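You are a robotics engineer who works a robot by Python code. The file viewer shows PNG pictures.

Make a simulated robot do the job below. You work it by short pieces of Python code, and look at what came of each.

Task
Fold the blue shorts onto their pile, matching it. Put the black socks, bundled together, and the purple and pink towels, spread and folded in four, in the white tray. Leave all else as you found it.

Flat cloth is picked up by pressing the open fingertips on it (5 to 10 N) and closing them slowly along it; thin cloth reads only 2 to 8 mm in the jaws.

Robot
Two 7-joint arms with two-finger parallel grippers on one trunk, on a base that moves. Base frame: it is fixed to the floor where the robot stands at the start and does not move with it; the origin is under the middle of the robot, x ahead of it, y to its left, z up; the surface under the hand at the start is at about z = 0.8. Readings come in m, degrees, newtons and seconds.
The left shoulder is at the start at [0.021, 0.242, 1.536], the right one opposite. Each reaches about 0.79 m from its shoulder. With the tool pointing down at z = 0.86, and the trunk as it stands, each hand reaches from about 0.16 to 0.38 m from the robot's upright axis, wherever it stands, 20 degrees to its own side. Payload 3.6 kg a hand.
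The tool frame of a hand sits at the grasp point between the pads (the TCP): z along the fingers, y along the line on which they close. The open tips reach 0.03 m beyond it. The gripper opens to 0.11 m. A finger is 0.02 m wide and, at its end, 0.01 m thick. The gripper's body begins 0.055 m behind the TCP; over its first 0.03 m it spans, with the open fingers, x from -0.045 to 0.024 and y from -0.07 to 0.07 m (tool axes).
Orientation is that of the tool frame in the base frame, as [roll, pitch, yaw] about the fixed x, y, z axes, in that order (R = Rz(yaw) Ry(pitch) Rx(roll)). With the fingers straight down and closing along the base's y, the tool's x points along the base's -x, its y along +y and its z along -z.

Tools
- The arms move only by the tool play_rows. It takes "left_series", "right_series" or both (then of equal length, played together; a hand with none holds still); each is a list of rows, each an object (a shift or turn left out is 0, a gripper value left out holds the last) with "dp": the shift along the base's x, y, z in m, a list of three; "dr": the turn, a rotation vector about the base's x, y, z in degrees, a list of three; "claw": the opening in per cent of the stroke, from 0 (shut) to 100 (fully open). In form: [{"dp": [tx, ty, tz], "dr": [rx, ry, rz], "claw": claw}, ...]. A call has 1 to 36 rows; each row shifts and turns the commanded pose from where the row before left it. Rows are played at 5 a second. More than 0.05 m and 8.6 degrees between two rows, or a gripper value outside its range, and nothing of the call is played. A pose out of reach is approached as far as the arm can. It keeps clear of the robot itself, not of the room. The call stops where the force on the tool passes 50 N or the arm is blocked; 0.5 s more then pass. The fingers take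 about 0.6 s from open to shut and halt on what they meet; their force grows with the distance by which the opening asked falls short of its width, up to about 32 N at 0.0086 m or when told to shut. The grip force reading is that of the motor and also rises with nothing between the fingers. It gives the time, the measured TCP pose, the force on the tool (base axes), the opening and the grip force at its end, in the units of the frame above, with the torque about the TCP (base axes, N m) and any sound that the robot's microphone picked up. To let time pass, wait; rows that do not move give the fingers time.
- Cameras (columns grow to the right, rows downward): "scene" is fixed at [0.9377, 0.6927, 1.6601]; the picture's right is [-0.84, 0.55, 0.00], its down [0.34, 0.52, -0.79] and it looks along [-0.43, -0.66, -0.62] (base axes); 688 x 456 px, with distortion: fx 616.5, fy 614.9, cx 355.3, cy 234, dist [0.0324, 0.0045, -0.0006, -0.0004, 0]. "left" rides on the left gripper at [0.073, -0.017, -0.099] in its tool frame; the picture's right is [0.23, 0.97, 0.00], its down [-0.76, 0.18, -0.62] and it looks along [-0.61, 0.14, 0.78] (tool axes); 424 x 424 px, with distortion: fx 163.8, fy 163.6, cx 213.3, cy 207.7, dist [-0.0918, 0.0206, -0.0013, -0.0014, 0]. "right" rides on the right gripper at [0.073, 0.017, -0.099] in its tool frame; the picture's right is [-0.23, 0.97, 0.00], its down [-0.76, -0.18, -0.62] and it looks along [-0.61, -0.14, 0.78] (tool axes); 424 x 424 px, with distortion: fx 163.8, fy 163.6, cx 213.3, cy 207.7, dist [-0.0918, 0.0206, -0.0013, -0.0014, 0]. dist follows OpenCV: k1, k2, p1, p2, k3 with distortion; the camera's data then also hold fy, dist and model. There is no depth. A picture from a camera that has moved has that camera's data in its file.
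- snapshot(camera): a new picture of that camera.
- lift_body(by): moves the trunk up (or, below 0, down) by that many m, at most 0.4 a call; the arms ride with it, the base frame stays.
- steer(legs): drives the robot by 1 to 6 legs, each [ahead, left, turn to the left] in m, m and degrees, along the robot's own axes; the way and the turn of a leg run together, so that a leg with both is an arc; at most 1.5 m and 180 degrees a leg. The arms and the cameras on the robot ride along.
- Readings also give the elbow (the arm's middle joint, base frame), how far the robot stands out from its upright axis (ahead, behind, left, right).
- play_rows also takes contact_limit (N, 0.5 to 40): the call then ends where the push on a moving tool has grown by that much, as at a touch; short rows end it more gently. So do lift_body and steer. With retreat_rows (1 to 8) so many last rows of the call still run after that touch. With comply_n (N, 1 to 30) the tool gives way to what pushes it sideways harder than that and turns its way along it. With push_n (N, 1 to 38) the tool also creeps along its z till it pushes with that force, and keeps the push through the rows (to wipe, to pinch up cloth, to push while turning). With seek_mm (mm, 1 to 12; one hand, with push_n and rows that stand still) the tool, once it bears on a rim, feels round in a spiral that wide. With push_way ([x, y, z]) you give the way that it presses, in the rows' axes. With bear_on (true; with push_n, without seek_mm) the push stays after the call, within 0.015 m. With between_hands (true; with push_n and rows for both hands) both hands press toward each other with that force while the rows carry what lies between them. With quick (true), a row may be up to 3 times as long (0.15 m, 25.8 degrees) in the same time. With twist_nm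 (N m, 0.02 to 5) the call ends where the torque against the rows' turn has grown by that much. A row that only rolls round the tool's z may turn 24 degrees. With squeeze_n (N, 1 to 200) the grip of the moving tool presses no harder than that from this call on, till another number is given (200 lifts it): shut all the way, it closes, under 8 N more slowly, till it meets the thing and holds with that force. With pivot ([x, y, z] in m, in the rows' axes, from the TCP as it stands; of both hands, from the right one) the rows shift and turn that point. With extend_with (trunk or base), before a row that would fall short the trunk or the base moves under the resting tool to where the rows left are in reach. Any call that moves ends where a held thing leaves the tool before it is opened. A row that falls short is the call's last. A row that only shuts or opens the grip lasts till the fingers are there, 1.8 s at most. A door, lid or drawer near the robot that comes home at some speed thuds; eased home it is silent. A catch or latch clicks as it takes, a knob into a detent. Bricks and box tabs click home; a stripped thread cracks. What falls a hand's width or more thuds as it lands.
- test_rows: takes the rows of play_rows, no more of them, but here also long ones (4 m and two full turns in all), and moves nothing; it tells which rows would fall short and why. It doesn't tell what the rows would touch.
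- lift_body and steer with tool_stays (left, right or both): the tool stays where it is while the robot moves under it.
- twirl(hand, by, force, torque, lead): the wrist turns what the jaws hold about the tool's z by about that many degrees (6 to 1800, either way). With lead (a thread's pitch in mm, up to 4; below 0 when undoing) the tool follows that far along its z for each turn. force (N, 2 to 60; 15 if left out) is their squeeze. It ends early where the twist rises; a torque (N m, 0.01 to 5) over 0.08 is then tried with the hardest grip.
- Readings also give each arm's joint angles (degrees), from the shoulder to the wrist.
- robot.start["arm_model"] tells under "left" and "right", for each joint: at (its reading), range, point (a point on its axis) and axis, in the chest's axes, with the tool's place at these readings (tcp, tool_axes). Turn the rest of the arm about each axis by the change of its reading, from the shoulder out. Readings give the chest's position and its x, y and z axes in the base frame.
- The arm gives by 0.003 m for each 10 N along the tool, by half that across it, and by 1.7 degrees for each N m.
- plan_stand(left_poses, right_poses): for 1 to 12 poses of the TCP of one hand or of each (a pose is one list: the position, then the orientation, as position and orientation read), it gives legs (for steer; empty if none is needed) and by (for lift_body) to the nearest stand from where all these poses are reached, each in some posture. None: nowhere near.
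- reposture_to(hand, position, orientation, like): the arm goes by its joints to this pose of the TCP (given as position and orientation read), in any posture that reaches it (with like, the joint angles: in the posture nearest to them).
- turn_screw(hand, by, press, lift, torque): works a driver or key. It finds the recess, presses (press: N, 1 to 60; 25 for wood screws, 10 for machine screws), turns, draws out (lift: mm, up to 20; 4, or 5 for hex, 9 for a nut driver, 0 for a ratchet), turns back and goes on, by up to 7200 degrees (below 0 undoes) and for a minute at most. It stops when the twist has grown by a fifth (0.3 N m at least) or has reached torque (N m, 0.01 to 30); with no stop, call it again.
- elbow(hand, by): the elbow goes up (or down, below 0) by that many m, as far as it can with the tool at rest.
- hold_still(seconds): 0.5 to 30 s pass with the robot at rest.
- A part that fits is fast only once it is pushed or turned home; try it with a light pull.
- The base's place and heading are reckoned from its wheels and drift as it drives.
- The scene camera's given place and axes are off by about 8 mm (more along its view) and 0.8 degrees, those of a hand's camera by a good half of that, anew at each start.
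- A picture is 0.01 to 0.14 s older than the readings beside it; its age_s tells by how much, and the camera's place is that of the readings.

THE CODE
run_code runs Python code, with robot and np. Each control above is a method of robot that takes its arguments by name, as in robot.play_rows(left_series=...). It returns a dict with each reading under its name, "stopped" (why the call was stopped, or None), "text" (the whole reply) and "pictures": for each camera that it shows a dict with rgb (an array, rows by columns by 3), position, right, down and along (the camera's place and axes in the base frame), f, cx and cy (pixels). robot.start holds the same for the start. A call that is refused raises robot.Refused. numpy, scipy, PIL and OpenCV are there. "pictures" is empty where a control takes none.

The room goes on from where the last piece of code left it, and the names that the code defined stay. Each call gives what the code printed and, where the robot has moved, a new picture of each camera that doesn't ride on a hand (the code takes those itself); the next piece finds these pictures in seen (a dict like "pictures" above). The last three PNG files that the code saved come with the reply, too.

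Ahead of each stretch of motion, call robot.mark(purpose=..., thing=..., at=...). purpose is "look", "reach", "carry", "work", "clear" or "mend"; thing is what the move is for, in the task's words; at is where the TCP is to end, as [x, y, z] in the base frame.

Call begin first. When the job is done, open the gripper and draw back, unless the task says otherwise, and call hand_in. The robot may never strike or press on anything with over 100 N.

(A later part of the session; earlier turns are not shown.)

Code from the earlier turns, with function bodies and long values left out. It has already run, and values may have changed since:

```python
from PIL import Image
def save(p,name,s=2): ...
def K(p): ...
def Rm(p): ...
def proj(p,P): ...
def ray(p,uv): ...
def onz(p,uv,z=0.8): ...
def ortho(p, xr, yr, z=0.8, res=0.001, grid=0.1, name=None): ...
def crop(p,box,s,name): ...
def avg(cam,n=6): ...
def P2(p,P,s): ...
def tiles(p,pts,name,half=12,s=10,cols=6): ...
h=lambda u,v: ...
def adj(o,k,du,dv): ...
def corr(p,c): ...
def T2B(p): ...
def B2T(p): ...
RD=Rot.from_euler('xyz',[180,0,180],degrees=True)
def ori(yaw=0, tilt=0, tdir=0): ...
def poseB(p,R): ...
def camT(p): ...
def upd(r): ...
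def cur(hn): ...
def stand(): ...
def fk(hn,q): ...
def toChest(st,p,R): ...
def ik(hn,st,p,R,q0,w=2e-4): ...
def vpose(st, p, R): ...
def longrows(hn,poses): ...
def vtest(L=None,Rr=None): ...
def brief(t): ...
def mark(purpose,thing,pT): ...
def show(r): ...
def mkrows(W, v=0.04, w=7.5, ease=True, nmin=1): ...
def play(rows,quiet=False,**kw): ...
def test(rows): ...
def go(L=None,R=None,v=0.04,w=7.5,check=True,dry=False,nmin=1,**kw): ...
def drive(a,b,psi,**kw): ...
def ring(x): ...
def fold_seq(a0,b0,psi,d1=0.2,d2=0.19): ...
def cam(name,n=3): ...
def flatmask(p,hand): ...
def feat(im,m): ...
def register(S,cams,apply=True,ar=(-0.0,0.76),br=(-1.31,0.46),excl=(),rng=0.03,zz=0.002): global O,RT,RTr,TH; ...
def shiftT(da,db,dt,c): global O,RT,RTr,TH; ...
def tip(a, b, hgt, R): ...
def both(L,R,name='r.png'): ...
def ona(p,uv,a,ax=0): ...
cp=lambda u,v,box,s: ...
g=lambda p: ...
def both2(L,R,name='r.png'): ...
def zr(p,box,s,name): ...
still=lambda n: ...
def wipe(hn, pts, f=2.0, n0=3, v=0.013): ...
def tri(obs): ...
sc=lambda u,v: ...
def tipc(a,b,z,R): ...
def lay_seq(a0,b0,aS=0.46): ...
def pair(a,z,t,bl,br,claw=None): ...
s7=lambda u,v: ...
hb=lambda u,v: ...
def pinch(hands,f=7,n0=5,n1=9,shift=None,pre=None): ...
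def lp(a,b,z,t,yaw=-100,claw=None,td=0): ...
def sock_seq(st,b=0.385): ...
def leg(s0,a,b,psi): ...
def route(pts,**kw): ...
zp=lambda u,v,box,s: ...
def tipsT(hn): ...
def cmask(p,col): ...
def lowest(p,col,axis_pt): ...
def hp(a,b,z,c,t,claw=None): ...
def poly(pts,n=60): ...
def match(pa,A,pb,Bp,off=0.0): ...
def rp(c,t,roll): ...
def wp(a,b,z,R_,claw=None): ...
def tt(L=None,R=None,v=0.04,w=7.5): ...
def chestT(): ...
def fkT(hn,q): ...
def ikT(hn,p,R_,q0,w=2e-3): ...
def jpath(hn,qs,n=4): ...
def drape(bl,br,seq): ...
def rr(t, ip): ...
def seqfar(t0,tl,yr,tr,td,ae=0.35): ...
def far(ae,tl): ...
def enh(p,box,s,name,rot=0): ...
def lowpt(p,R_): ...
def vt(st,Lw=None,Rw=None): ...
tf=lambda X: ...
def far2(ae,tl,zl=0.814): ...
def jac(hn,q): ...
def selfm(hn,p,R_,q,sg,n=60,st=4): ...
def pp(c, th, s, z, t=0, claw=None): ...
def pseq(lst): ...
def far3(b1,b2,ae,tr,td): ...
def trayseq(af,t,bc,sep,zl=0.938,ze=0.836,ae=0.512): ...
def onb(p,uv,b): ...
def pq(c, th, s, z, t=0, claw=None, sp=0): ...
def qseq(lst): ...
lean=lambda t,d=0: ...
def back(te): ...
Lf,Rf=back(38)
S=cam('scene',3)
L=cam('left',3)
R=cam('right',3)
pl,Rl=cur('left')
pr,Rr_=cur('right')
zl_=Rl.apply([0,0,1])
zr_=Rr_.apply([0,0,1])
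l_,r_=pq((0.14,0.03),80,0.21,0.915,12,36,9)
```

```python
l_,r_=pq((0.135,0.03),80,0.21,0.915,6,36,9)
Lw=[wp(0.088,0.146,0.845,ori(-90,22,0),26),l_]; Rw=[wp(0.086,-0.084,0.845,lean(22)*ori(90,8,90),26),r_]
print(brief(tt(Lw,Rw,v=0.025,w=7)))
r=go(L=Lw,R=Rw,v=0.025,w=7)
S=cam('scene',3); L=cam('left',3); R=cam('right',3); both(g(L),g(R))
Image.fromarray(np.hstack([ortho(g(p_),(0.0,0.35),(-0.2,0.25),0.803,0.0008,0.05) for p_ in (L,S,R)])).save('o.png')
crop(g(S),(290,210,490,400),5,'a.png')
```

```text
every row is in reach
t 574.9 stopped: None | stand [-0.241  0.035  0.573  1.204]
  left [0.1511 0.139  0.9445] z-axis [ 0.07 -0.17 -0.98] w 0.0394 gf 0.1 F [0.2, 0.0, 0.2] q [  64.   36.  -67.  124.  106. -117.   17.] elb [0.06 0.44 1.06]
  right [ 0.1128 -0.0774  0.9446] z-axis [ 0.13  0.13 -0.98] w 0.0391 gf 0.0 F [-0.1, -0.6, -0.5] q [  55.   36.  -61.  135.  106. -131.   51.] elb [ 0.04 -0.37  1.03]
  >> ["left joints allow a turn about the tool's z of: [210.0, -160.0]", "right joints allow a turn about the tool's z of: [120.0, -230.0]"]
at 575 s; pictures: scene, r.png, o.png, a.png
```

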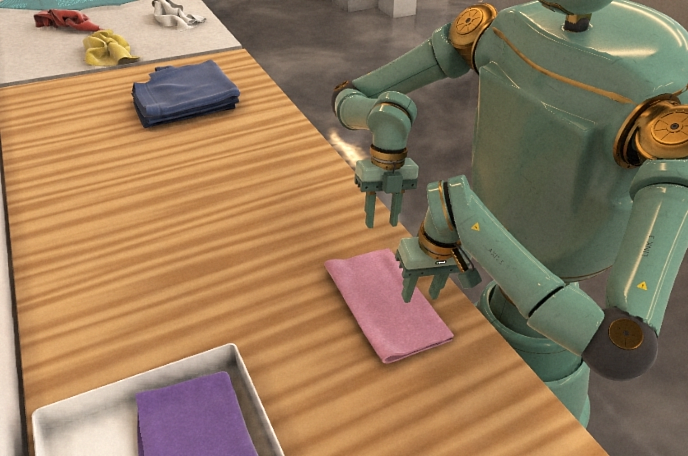

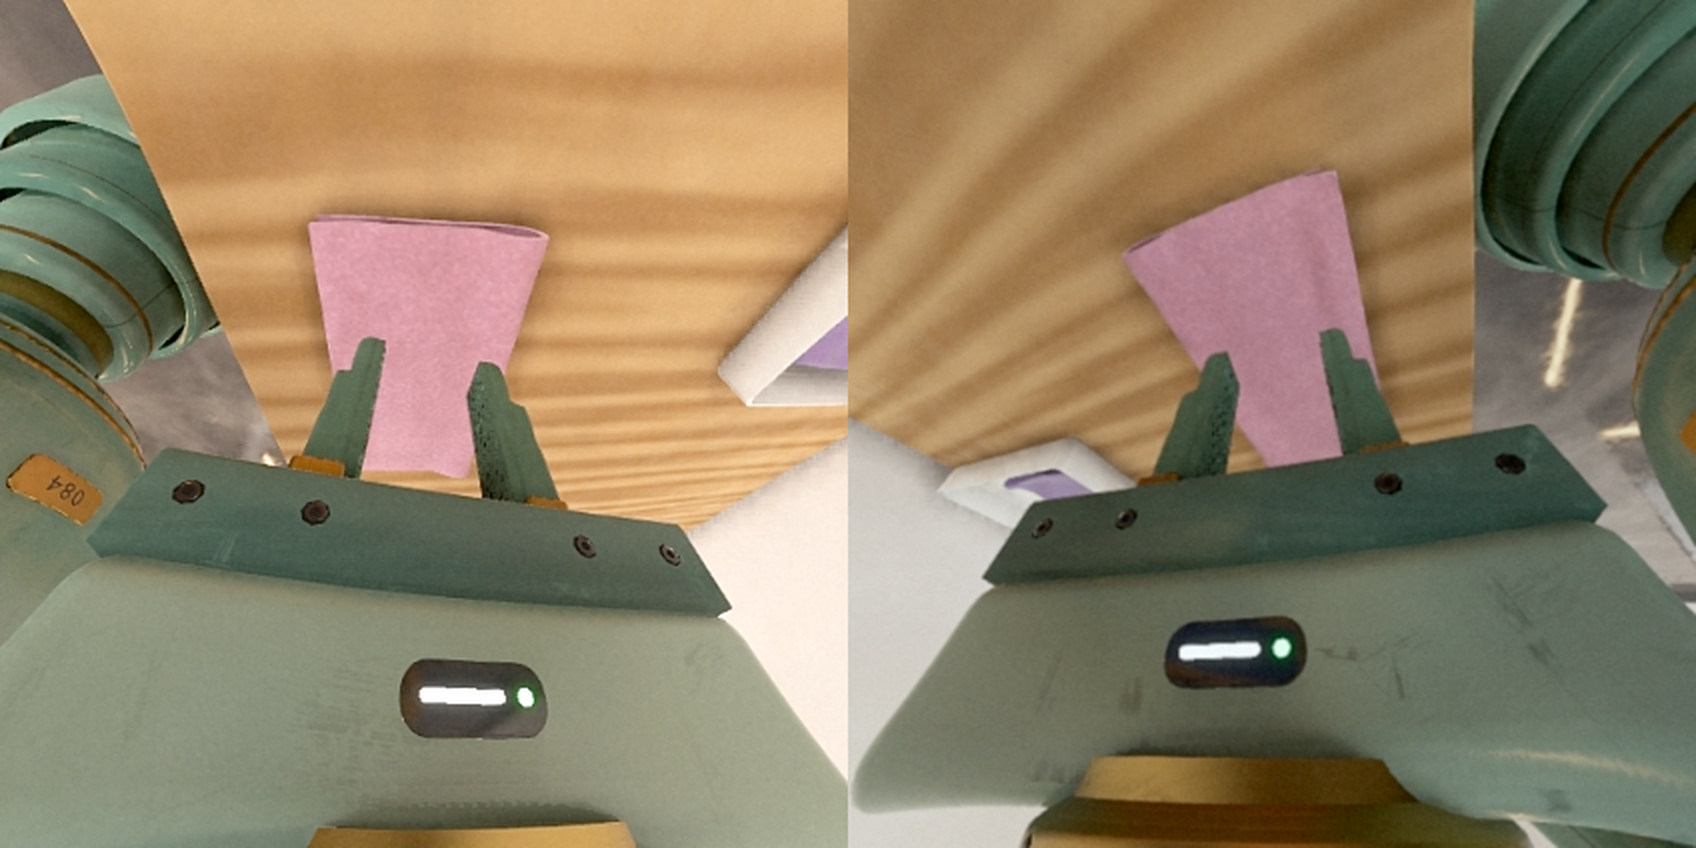

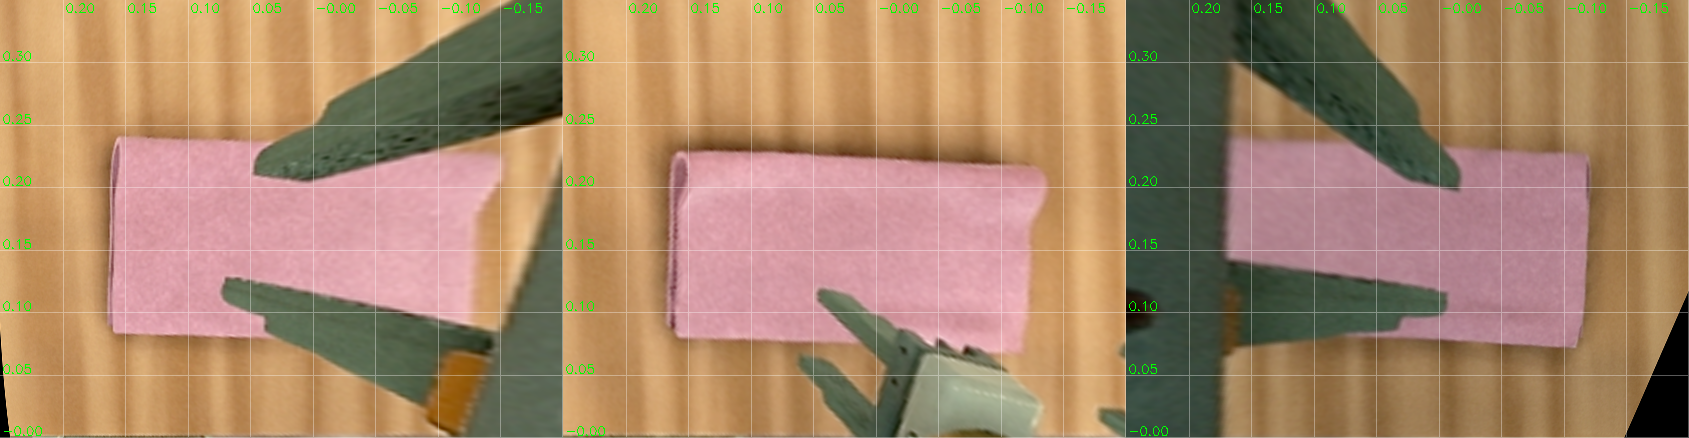

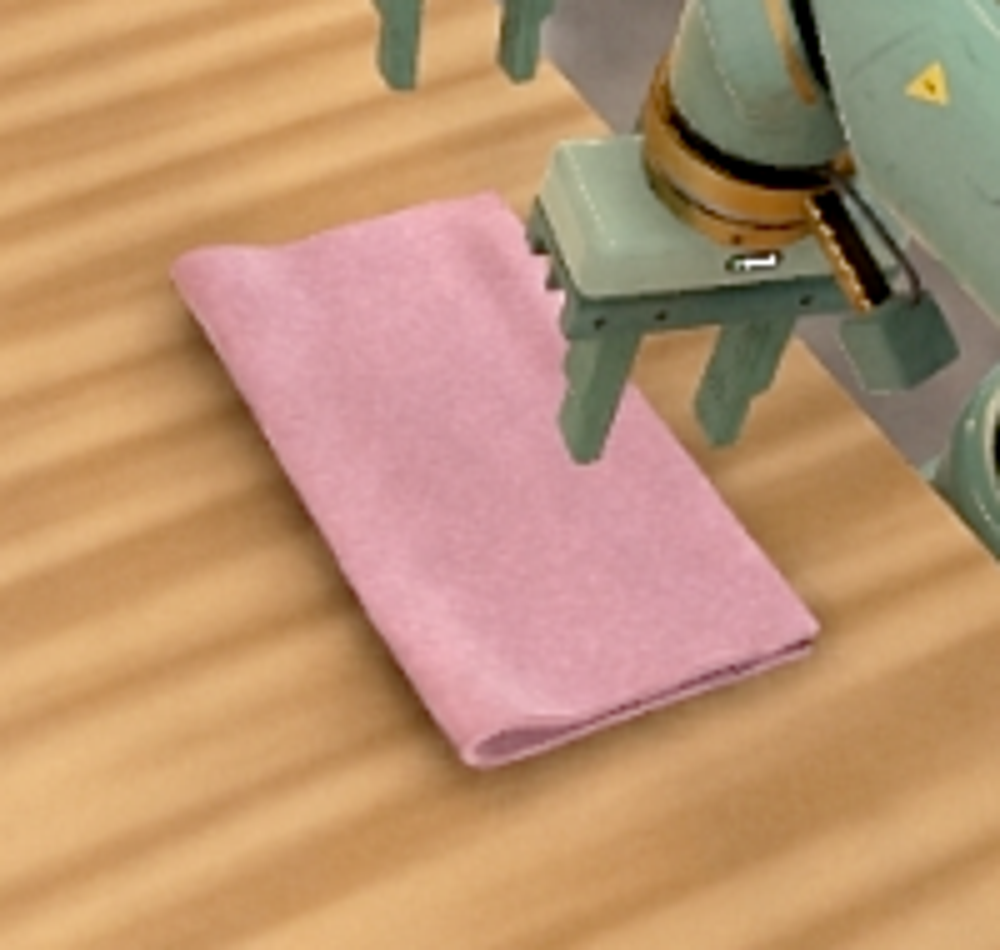

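```python
c=(0.153,0.023); sep=0.092; sp=7; th0=-2.2
app=[((0.143,0.027),58,0.18,0.905,2,40,8),((0.15,0.025),32,0.14,0.885,0,42,8),((0.153,0.023),10,0.11,0.855,0,44,sp),(c,th0,sep,0.820,0,44,sp)]
Lw,Rw=qseq(app)
print(brief(tt(Lw,Rw,v=0.03,w=7.5)))
lift=[(c,th0,sep,0.80,0,None,sp),(c,th0,sep,0.87,0,None,sp),((0.165,0.025),th0+8,sep,0.95,0,None,sp)]+[((0.165+0.165*k,0.025+0.01*k),6+84*k,sep,0.95+0.07*k,20*k,None,sp) for k in np.linspace(0,1,7)[1:]]
L2,R2=qseq(lift)
print(brief(tt(Lw+L2,Rw+R2,v=0.048,w=8.4)))
st=(-0.132,0.165,0.5)
ts=[(0.57,1.02,42),(0.675,0.985,58),(0.672,0.945,58),(0.64,0.942,55),(0.60,0.928,49),(0.555,0.895,40),(0.512,0.848,28)]
L3,R3=qseq([((a,0.175),90,sep,z,t,None,sp) for a,z,t in ts])
print(vt(st,L3,R3))
```

```text
every row is in reach
every row is in reach
Traceback (most recent call last):
  File "code131", line 2, in vt
    def vt(st,Lw=None,Rw=None): return brief(vtest([(st,)+w_[:2] for w_ in Lw] if Lw else None,[(st,)+w_[:2] for w_ in Rw] if Rw else None))
                                             ~~~~~^^^^^^^^^^^^^^^^^^^^^^^^^^^^^^^^^^^^^^^^^^^^^^^^^^^^^^^^^^^^^^^^^^^^^^^^^^^^^^^^^^^^^^^^^
  File "code9", line 40, in vtest
    if L: kw['left_series']=longrows('left',[vpose(*w) for w in L])
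                                             ~~~~~^^^^
  File "code9", line 31, in vpose
    s0=stand(); pc,Rc=toChest(st,p,R); Z=Rot.from_euler('z',s0[2],degrees=True)
                      ~~~~~~~^^^^^^^^
  File "code9", line 23, in toChest
    Z=Rot.from_euler('z',-st[2],degrees=True); return Z.apply(np.array(p)-[st[0],st[1],st[3]]),Z*R
                                                                                       ~~^^^
IndexError: tuple index out of range
at 575 s; pictures: scene
```

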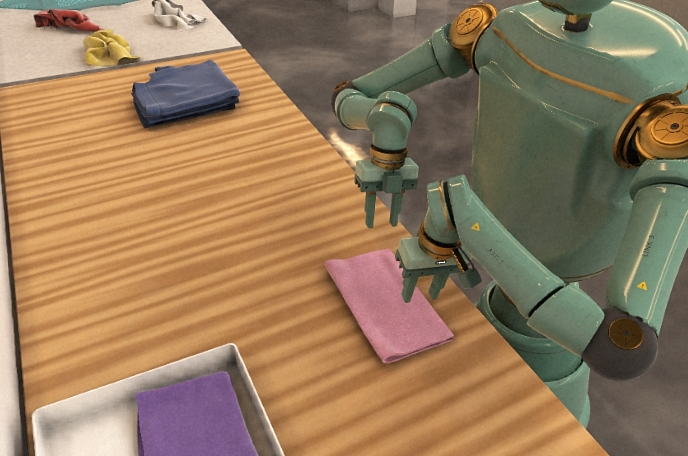

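```python
st=(-0.134,0.165,0.3,1.204)
print(vt(st,L3,R3))
mark('reach','pink towel',Lw[-1][0])
r=go(L=Lw,R=Rw,v=0.03,w=7.5)
S=cam('scene',3); L=cam('left',3); R=cam('right',3); both(g(L),g(R))
Image.fromarray(np.hstack([ortho(g(p_),(0.0,0.35),(-0.2,0.25),0.803,0.0008,0.05) for p_ in (L,R)])).save('o.png')
print(tipsT('left'),tipsT('right'))
```

```text
every row is in reach
t 578.1 stopped: None | stand [-0.241  0.035  0.573  1.204]
  left [0.2026 0.0211 0.8484] z-axis [-0.12  0.01 -0.99] w 0.0484 gf 0.1 F [0.4, 0.0, 0.1] q [  58.    3.  -65.   79.   99. -129.  -72.] elb [0.07 0.27 1.01]
  right [0.1038 0.0249 0.8495] z-axis [ 0.12  0.   -0.99] w 0.0481 gf 0.1 F [-0.2, -0.8, -0.3] q [  56.   16.  -82.  114.   89. -126.  137.] elb [ 0.07 -0.26  1.  ]
  >> ["left joints allow a turn about the tool's z of: [100.0, -250.0]", "right joints allow a turn about the tool's z of: [30.0, -310.0]"]
[array([0.2001, 0.0504, 0.8187]), array([ 0.1978, -0.0079,  0.8186])] [array([ 0.1064, -0.0041,  0.8195]), array([0.1084, 0.054 , 0.8199])]
at 578 s; pictures: scene, r.png, o.png
```

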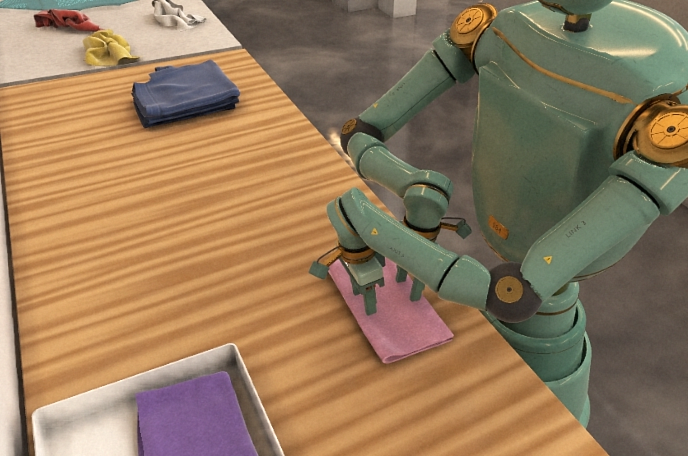

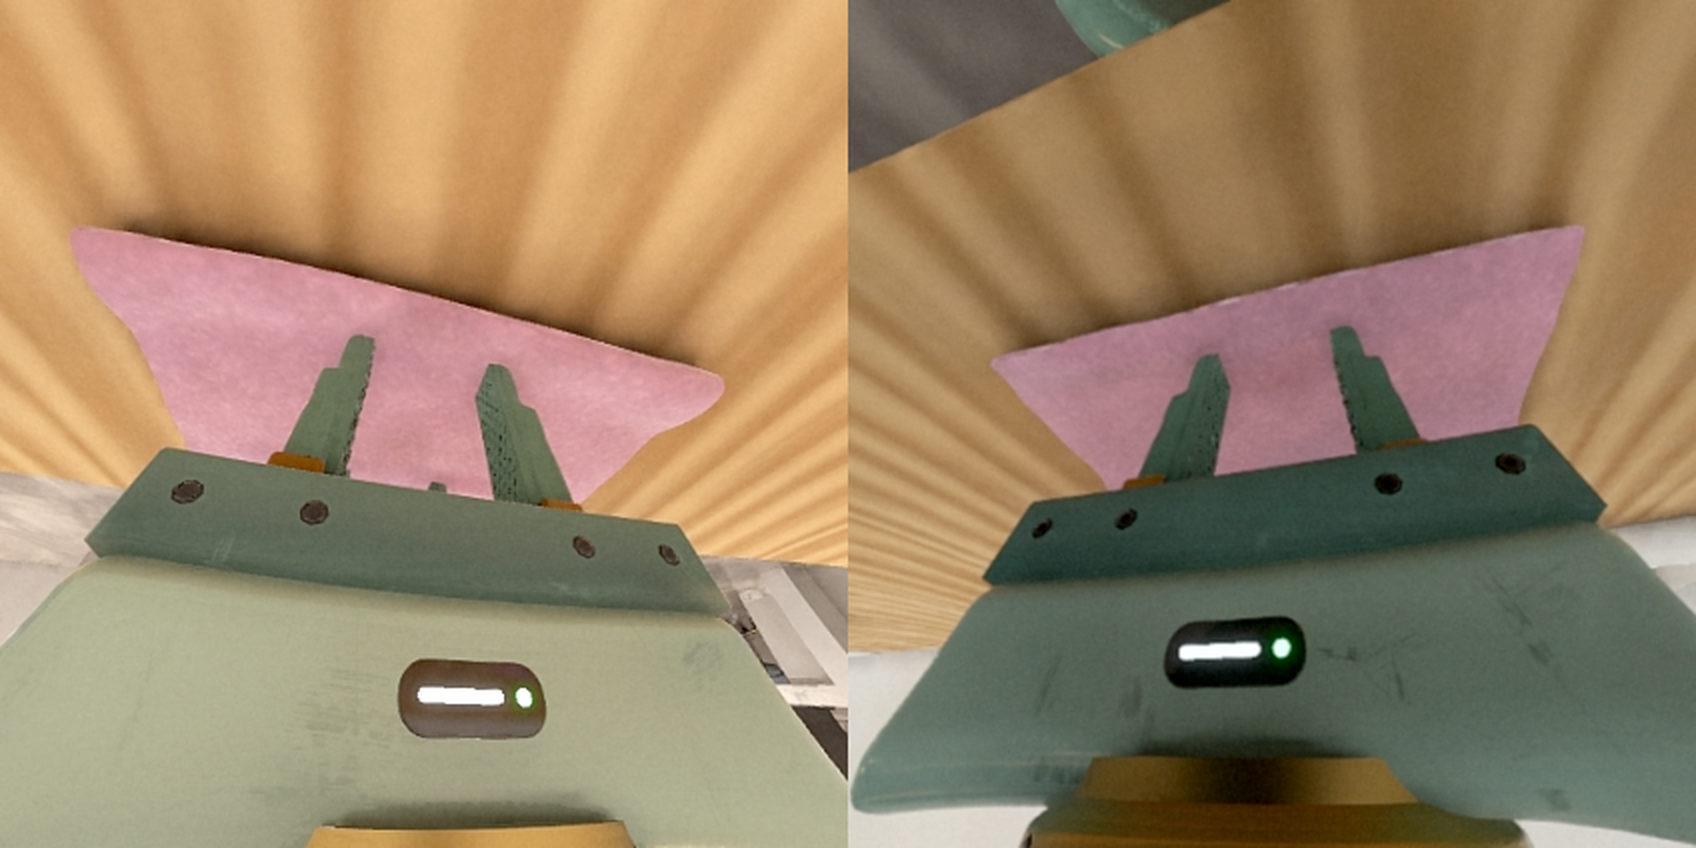

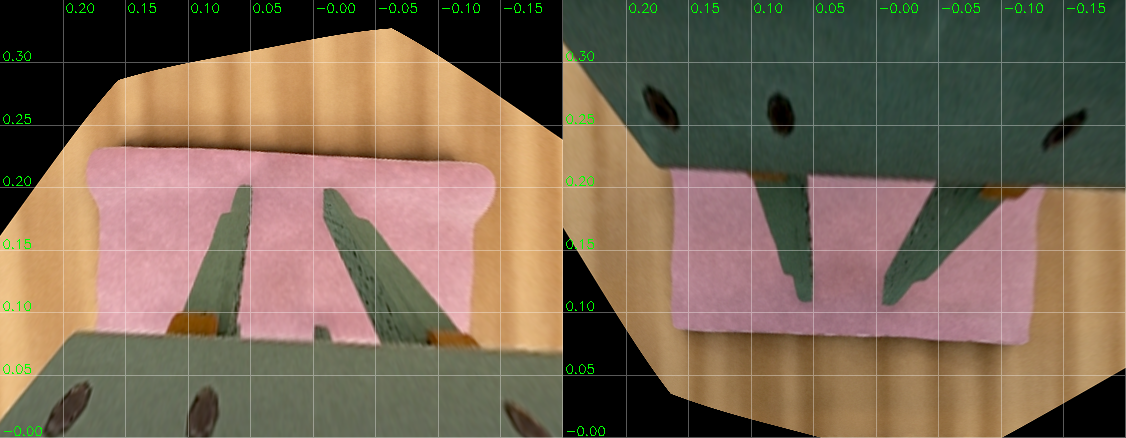

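```python
mark('work','pink towel',pq(c,th0,sep,0.803,0,None,sp)[0][0])
r=pinch(['left','right'],f=10,n0=6,pre={'left':[0,-0.002,0],'right':[0,-0.005,0]})
print(tipsT('left'),tipsT('right'))
S=cam('scene',1); L=cam('left',1); R=cam('right',1); both(g(L),g(R))
```

```text
t 583.5 stopped: None | stand [-0.241  0.035  0.573  1.204]
  left [0.2021 0.0183 0.8363] z-axis [-0.12  0.01 -0.99] w 0.0087 gf 26.0 F [-0.3, -0.2, 9.8] q [  57.    2.  -65.   77.   96. -127.  -74.] elb [0.07 0.26 1.01]
  right [0.1035 0.0201 0.8361] z-axis [ 0.12  0.   -0.99] w 0.009 gf 31.5 F [1.1, -0.9, 9.0] q [  54.   17.  -82.  113.   86. -124.  134.] elb [ 0.06 -0.27  0.99]
  >> ["left joints allow a turn about the tool's z of: [90.0, -250.0]", "right joints allow a turn about the tool's z of: [40.0, -300.0]"]
[array([0.1989, 0.0279, 0.8065]), array([0.1982, 0.0092, 0.8065])] [array([0.1068, 0.0107, 0.8063]), array([0.1075, 0.0297, 0.8064])]
at 584 s; pictures: scene, r.png
```

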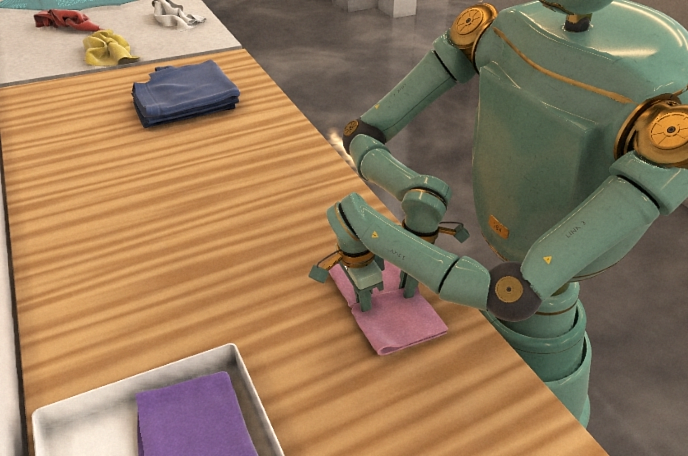

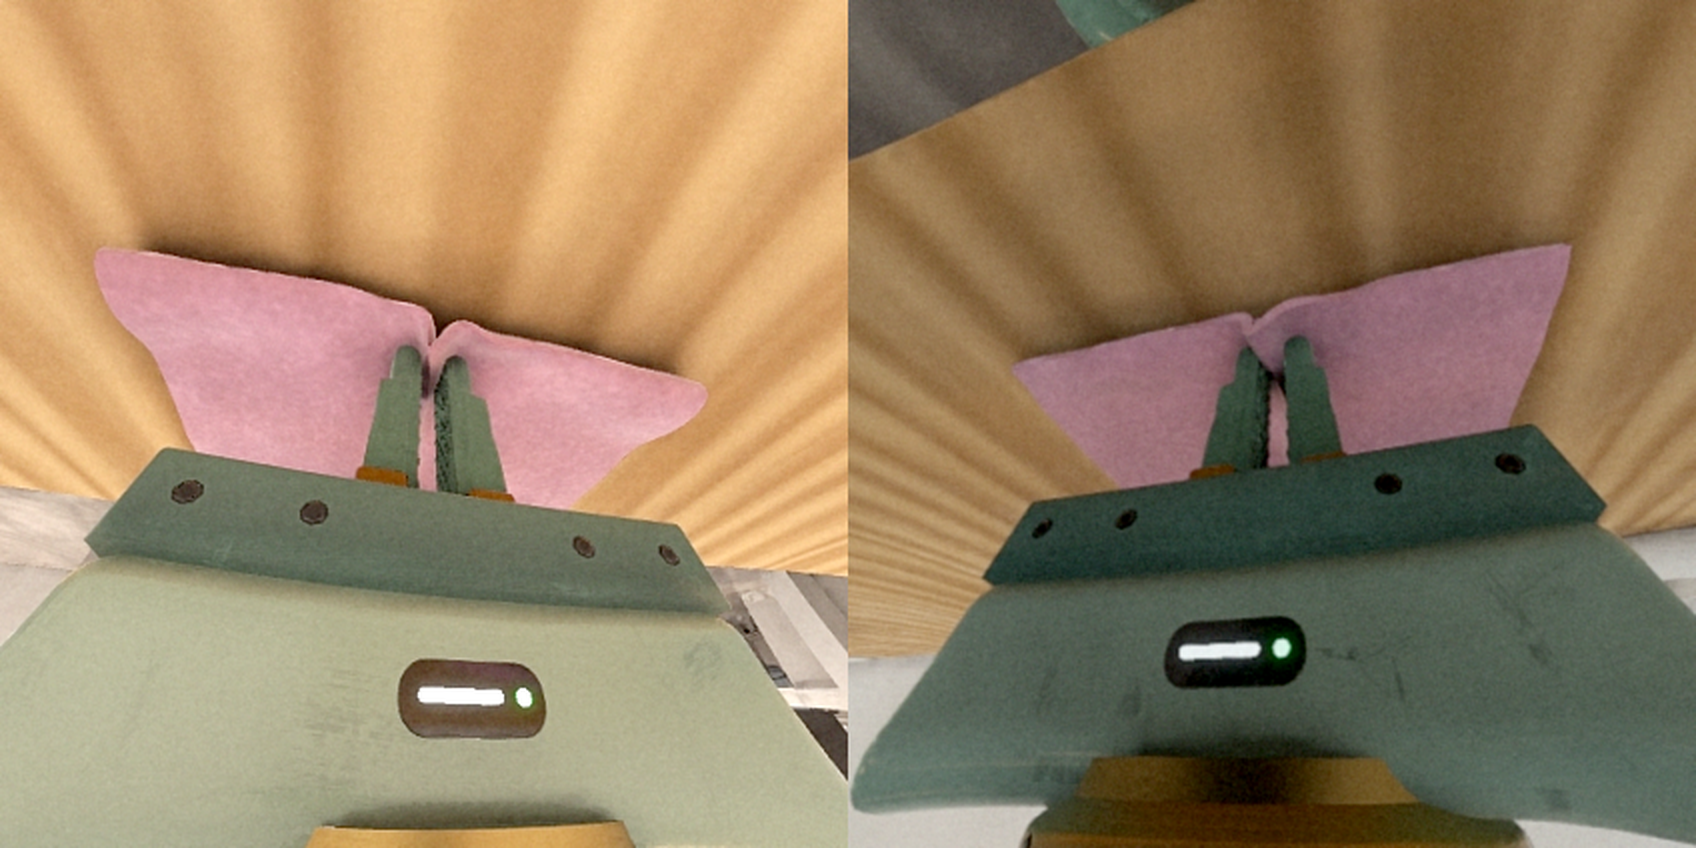

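```python
c=(0.153,0.0195); th0=-1.2
L2,R2=qseq([(c,th0,sep,0.87,0,None,sp),((0.158,0.021),th0+3,sep,0.945,0,None,sp)])
mark('work','pink towel',L2[-1][0])
r=go(L=L2,R=R2,v=0.022,w=6)
S=cam('scene',1); L=cam('left',1); R=cam('right',1); both(g(L),g(R)); crop(g(S),(320,200,500,370),5,'a.png')
```

```text
t 585.6 stopped: None | stand [-0.241  0.035  0.573  1.204]
  left [0.2075 0.023  0.9704] z-axis [-0.12 -0.01 -0.99] w 0.0087 gf 25.7 F [-1.0, -0.1, 0.0] q [  76.    6.  -70.   86.  125. -136.  -52.] elb [0.12 0.28 1.1 ]
  right [0.1086 0.0191 0.9713] z-axis [ 0.12  0.   -0.99] w 0.0084 gf 32.0 F [1.2, -0.9, -0.6] q [  78.   16.  -81.  122.  117. -132.  148.] elb [ 0.12 -0.26  1.1 ]
  >> ["left joints allow a turn about the tool's z of: [130.0, -280.0]", "right joints allow a turn about the tool's z of: [30.0, -340.0]"]
at 586 s; pictures: scene, r.png, a.png
```

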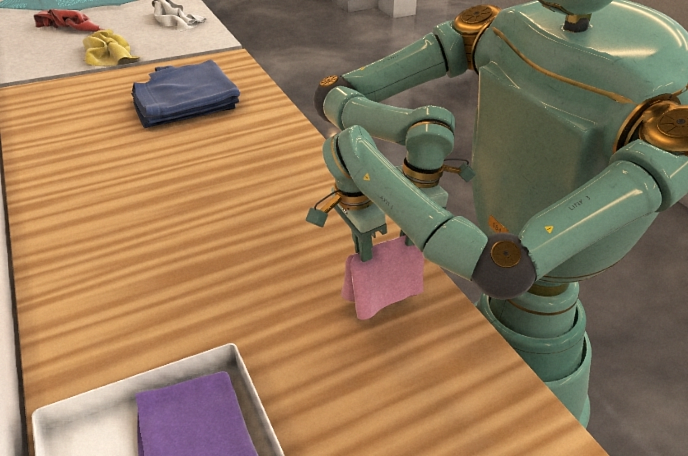

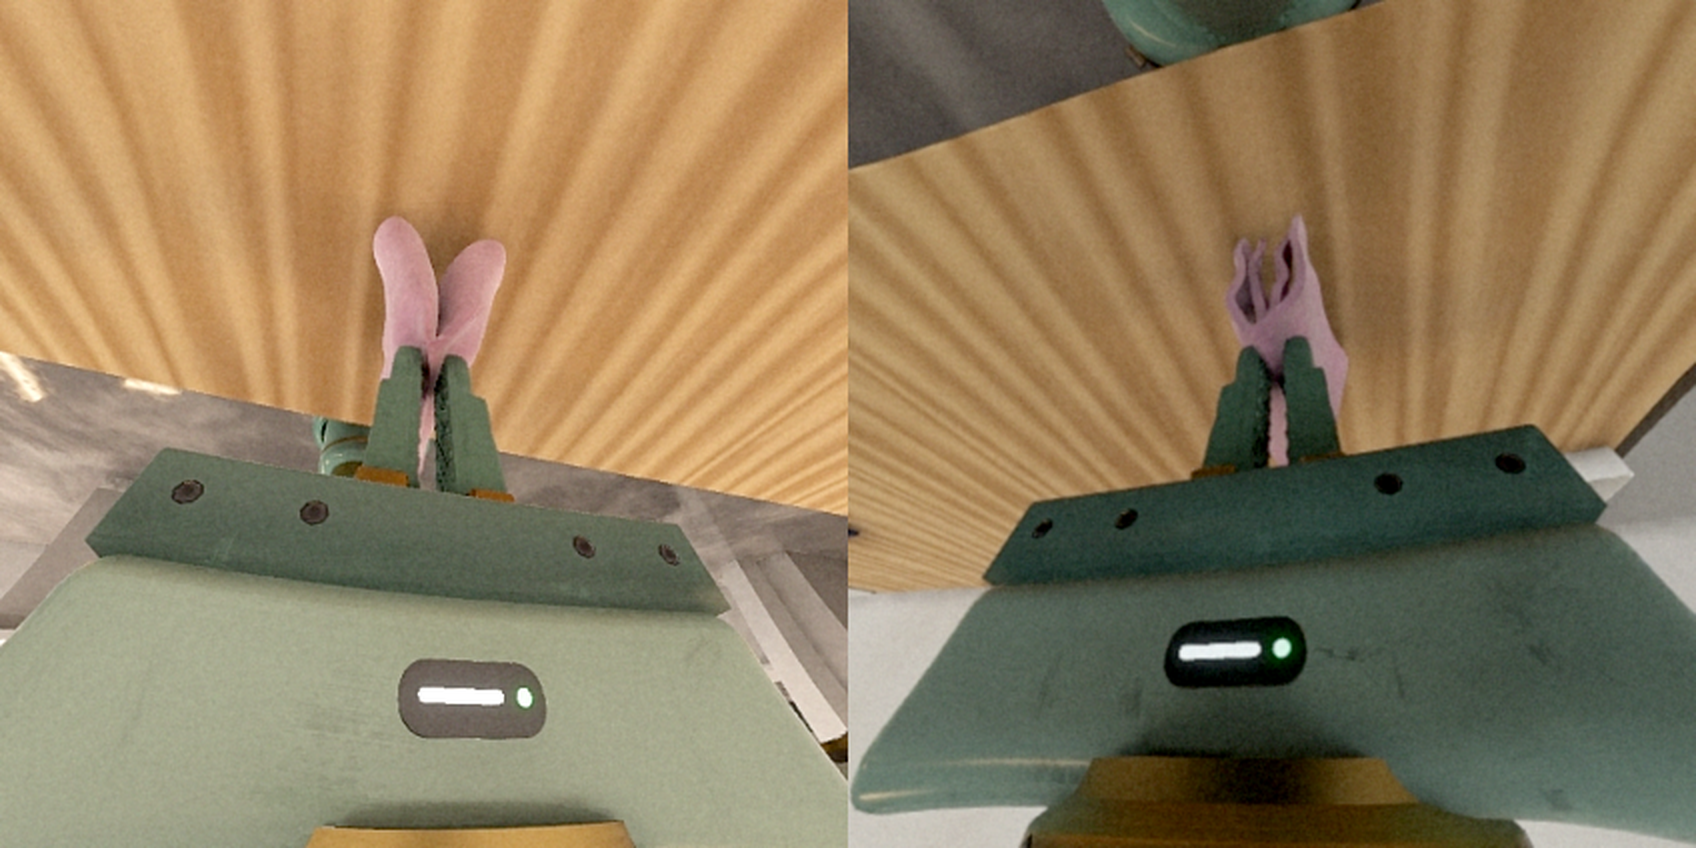

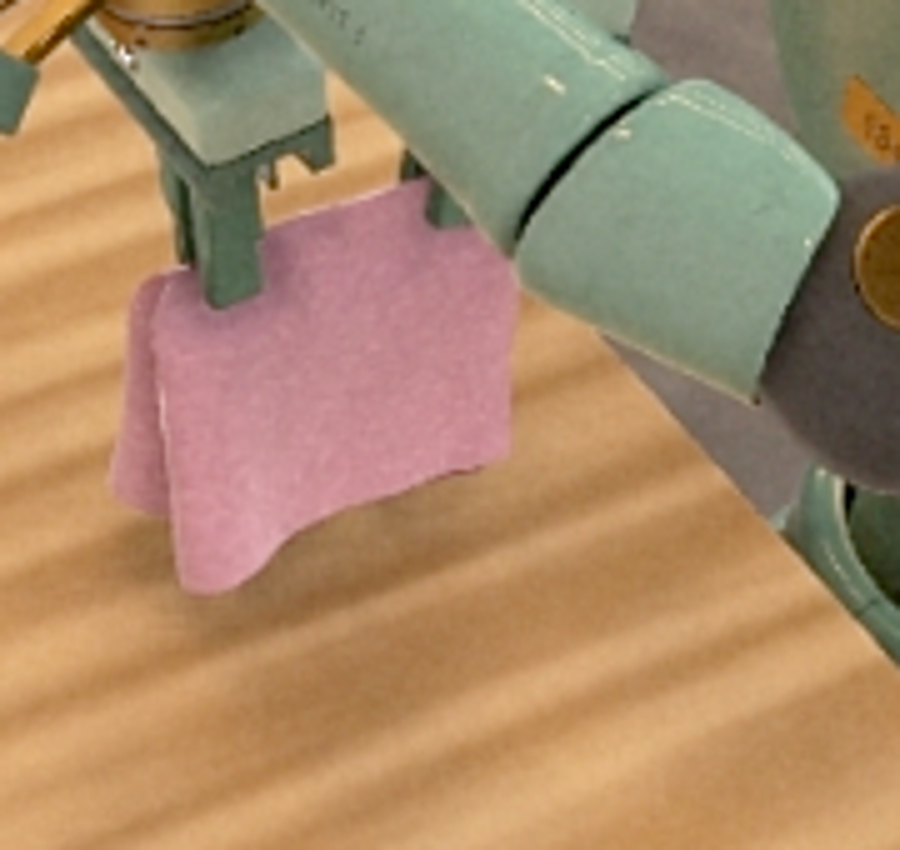

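```python
L2,R2=qseq([((0.158+0.172*k,0.021+0.019*k),2+88*k,sep,0.945+0.075*k,22*k,None,sp) for k in np.linspace(0,1,7)[1:]])
mark('carry','pink towel',L2[-1][0]+np.array([0.107,0.13,0]))
r=go(L=L2,R=R2,v=0.03,w=7,quiet=True)
r=drive(-0.132,0.168,0.3)
S=cam('scene',3); L=cam('left',3); R=cam('right',3); both(g(L),g(R))
Image.fromarray(np.hstack([ortho(p_,(0.38,0.82),(-0.02,0.50),0.846,0.0007,0.05) for p_ in (L,R)])).save('o.png')
print(tipsT('left'),tipsT('right'))
```

```text
t 591.8 stopped: None | stand [-0.132  0.167  0.473  1.203]
  left [0.4251 0.2189 1.0481] z-axis [ 0.37 -0.12 -0.92] w 0.0078 gf 23.1 F [0.0, -1.3, 0.3] q [  81.   19.  -64.   94.   97. -117.   12.] elb [0.23 0.49 1.13]
  right [0.4245 0.12   1.047 ] z-axis [ 0.38  0.12 -0.92] w 0.0078 gf 31.0 F [-0.3, -0.2, 0.2] q [  72.   13.  -52.   95.   94. -131.   15.] elb [ 0.22 -0.12  1.08]
[array([0.4279, 0.2152, 1.0172]), array([0.4445, 0.2151, 1.0238])] [array([0.4441, 0.1237, 1.0229]), array([0.4276, 0.1238, 1.0161])]
at 593 s; pictures: scene, r.png, o.png
```

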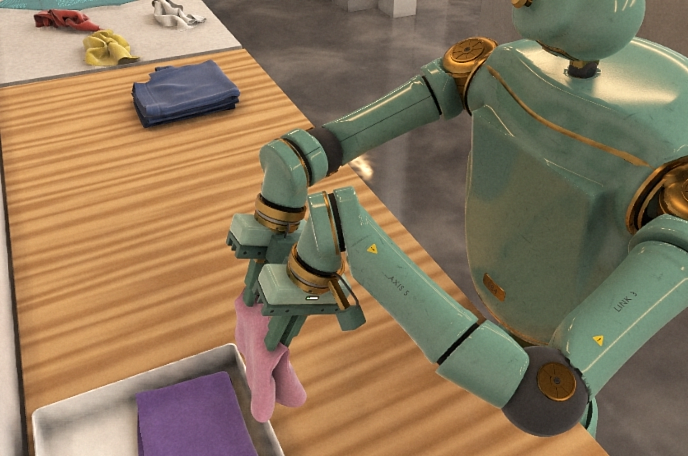

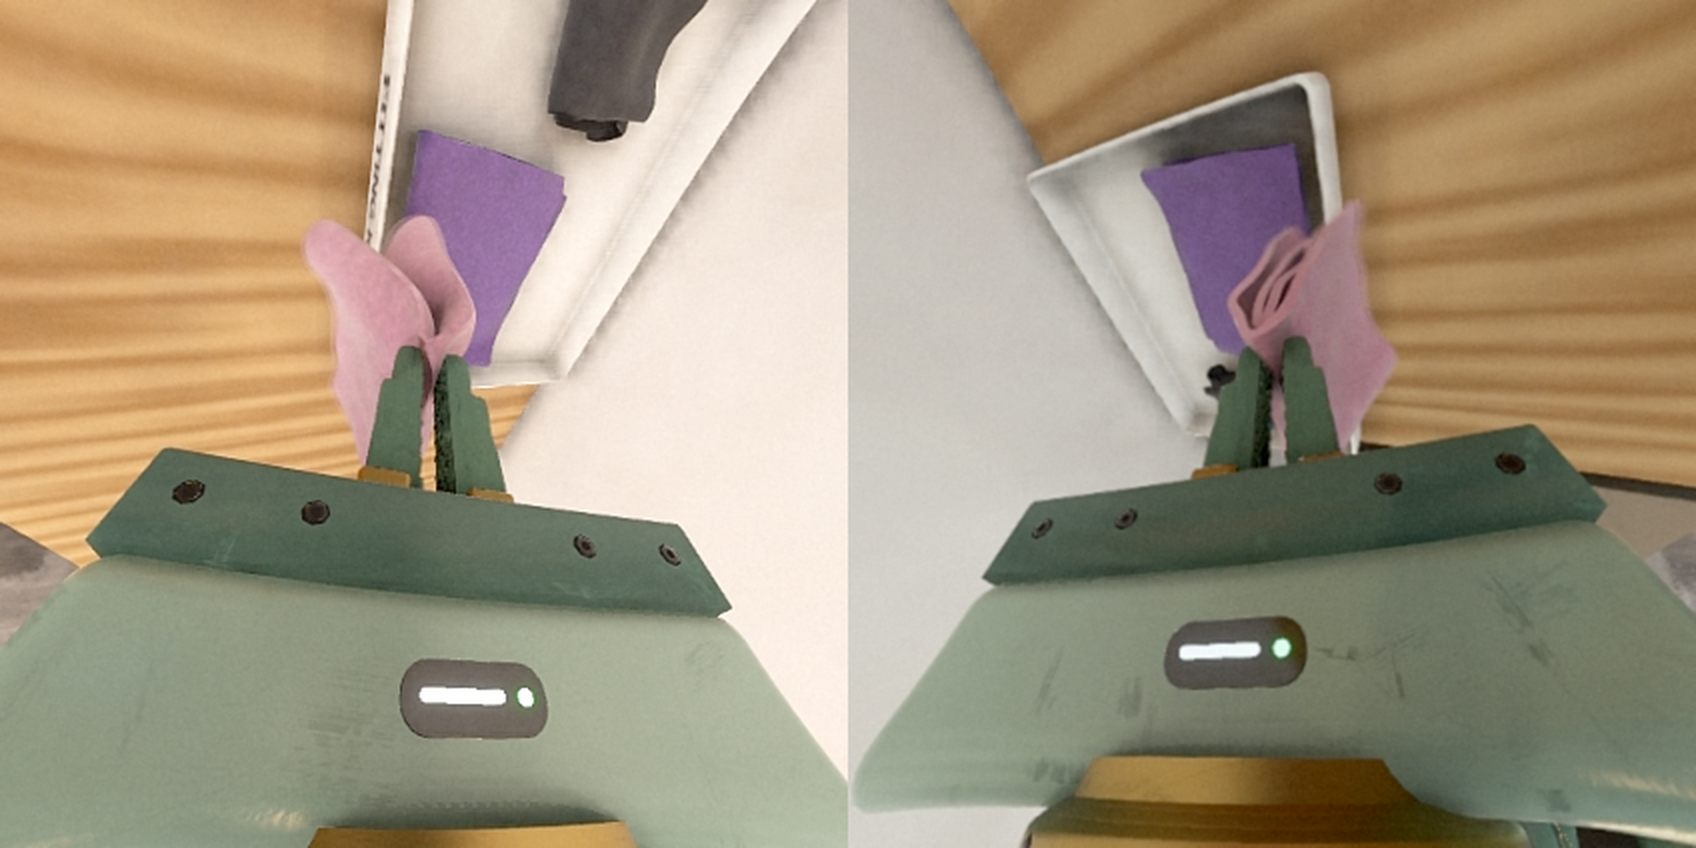

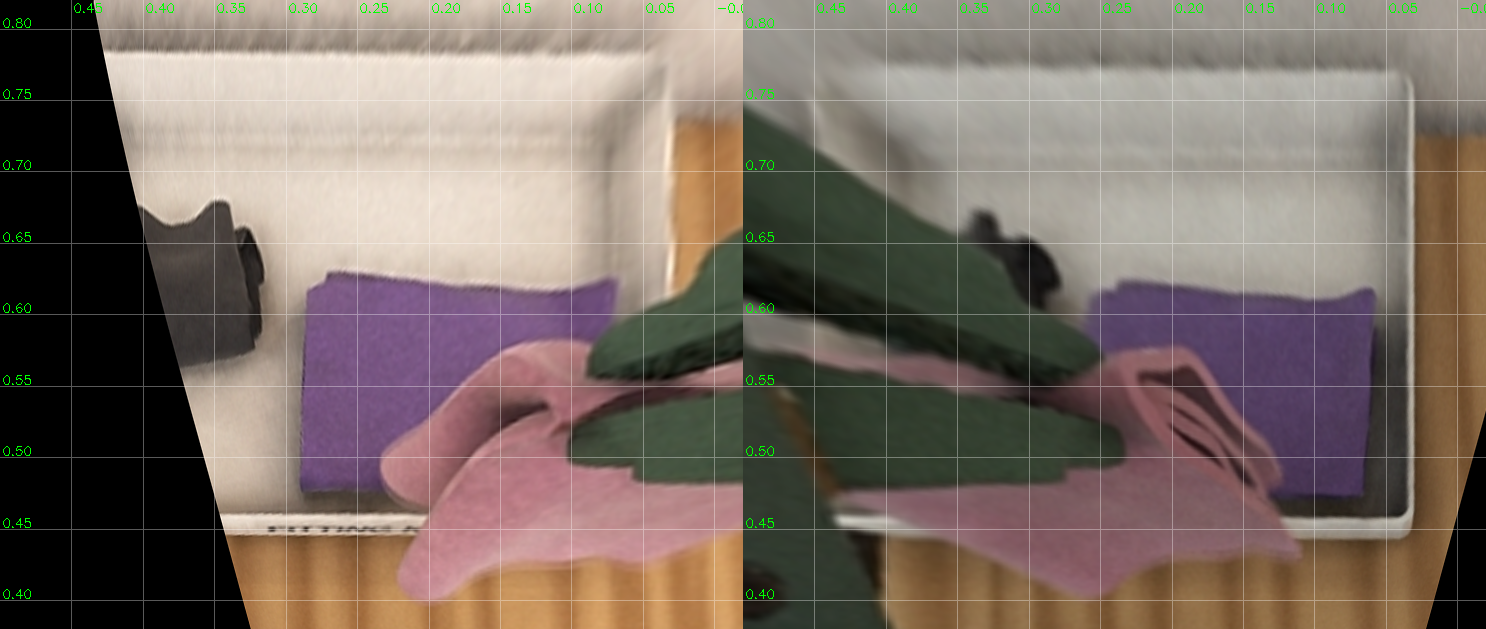

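```python
bc=0.176
L3,R3=qseq([((a,bc),90,sep,z,t,None,sp) for a,z,t in [(0.56,1.015,38),(0.66,0.965,54)]])
mark('carry','pink towel',L3[-1][0])
r=go(L=L3,R=R3,v=0.03,w=6)
S=cam('scene',1); L=cam('left',1); R=cam('right',1); both(g(L),g(R)); crop(g(S),(40,300,260,456),5,'a.png')
```

```text
t 596.2 stopped: None | stand [-0.132  0.167  0.473  1.203]
  left [0.6367 0.2263 0.9828] z-axis [ 0.8  -0.12 -0.58] w 0.0075 gf 22.4 F [0.8, 0.0, 0.5] q [ 78.   2. -66.  42.  41. -51. -31.] elb [0.23 0.4  1.11]
  right [0.6365 0.127  0.9816] z-axis [ 0.8   0.12 -0.59] w 0.0075 gf 29.1 F [-0.5, -1.5, 0.8] q [ 76.  -1. -59.  40.  36. -52. -33.] elb [ 0.23 -0.04  1.1 ]
  >> ["left joints allow a turn about the tool's z of: [160.0, -240.0]", "right joints allow a turn about the tool's z of: [240.0, -160.0]"]
at 597 s; pictures: scene, r.png, a.png
```

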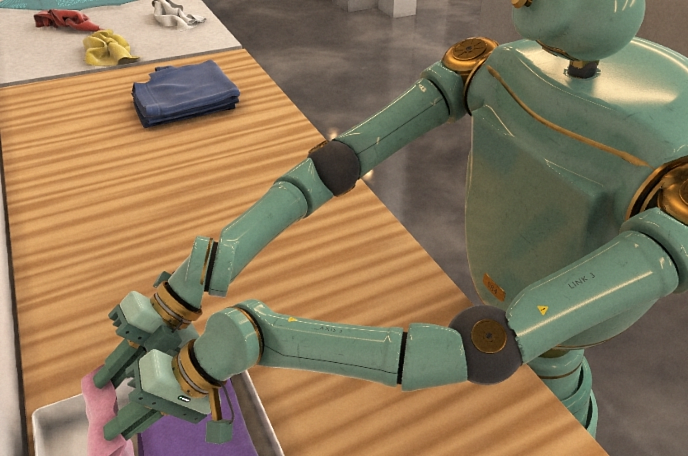

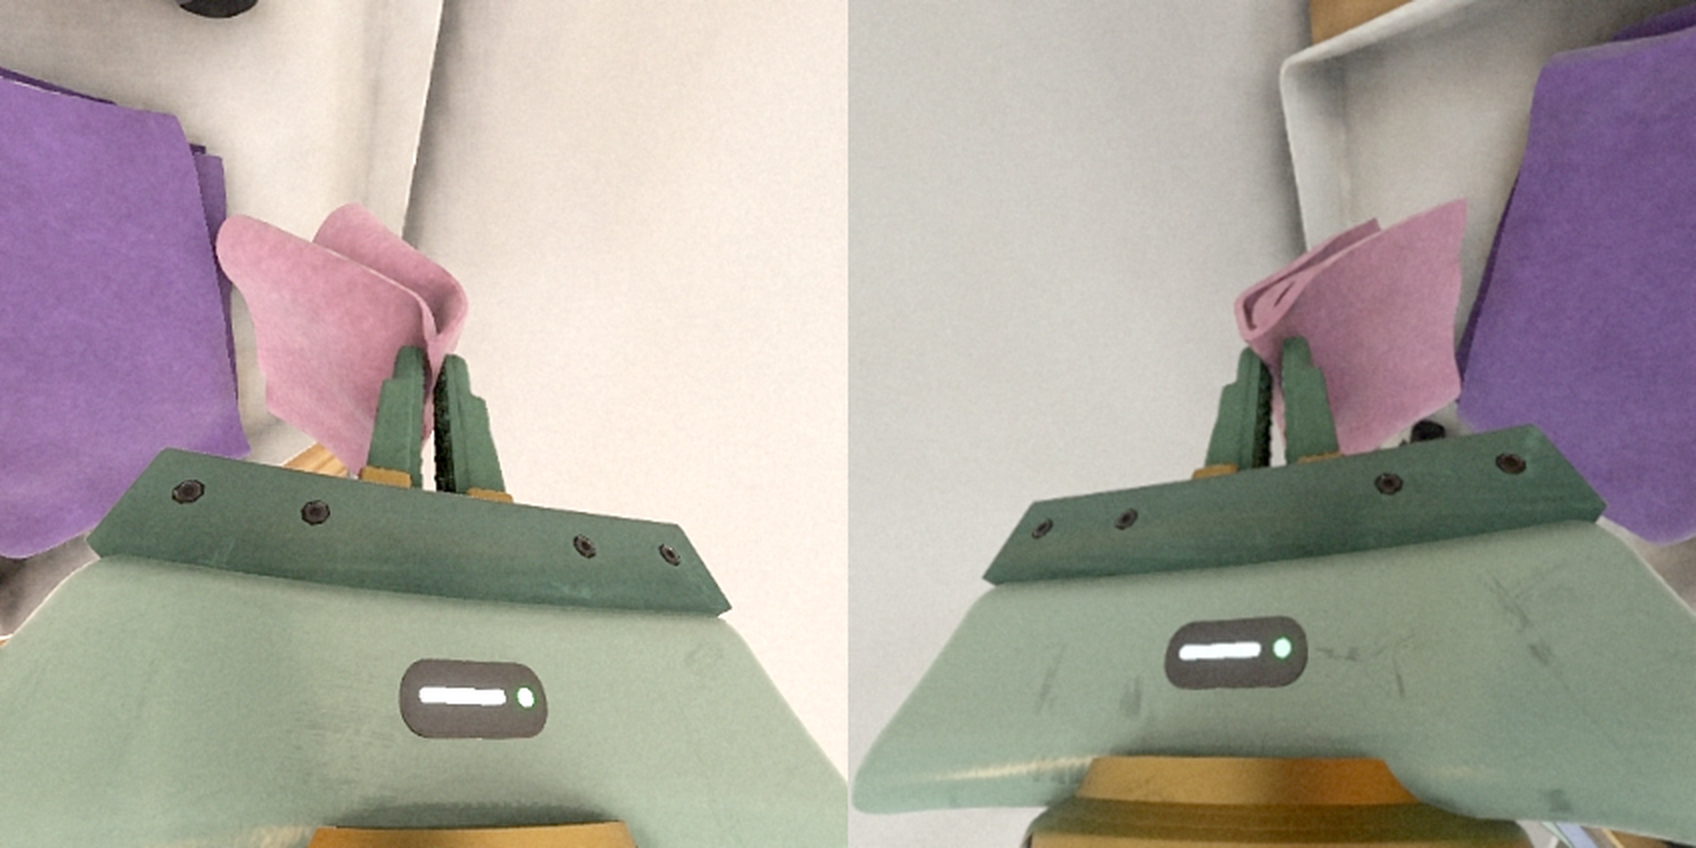

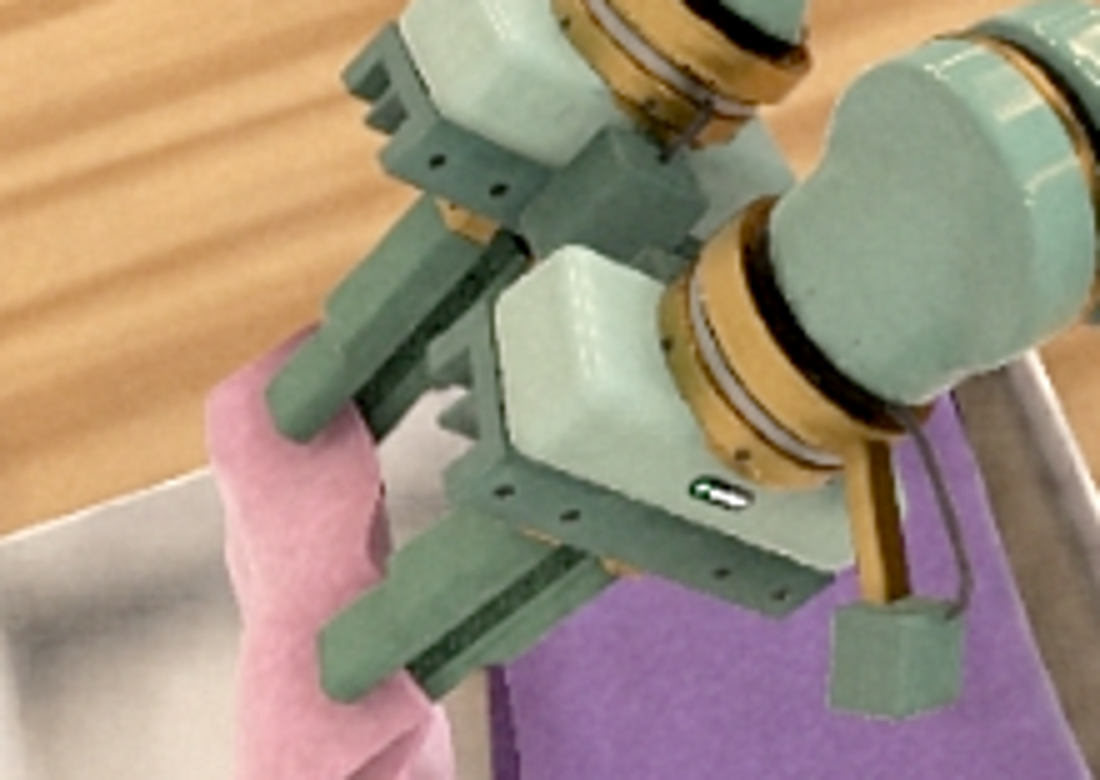

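```python
print('near right',tri([(L,(134,205.5)),(R,(309.5,99.5))]))
print('near left',tri([(L,(109,120)),(R,(306,193))]))
print('far right',onb(R,(265,109.5),0.10),'far left',onb(L,(175,102),0.25))
print('purple far right',tri([(L,(125,225)),(R,(347,33))]))
print(onz(L,[(89,57.5),(111,78),(102,73)],0.812).round(3))
```

```text
near right (array([0.6495, 0.1028, 0.8395]), [0.0013, 0.0013])
near left (array([0.64  , 0.2337, 0.8282]), [0.0023, 0.0023])
far right [0.668 0.1   0.884] far left [0.728 0.25  0.839]
purple far right (array([0.6315, 0.0582, 0.8312]), [0.001, 0.001])
[[0.642 0.284 0.812]
 [0.66  0.269 0.812]
 [0.651 0.273 0.812]]
at 597 s; pictures: none, as the robot has not moved
```

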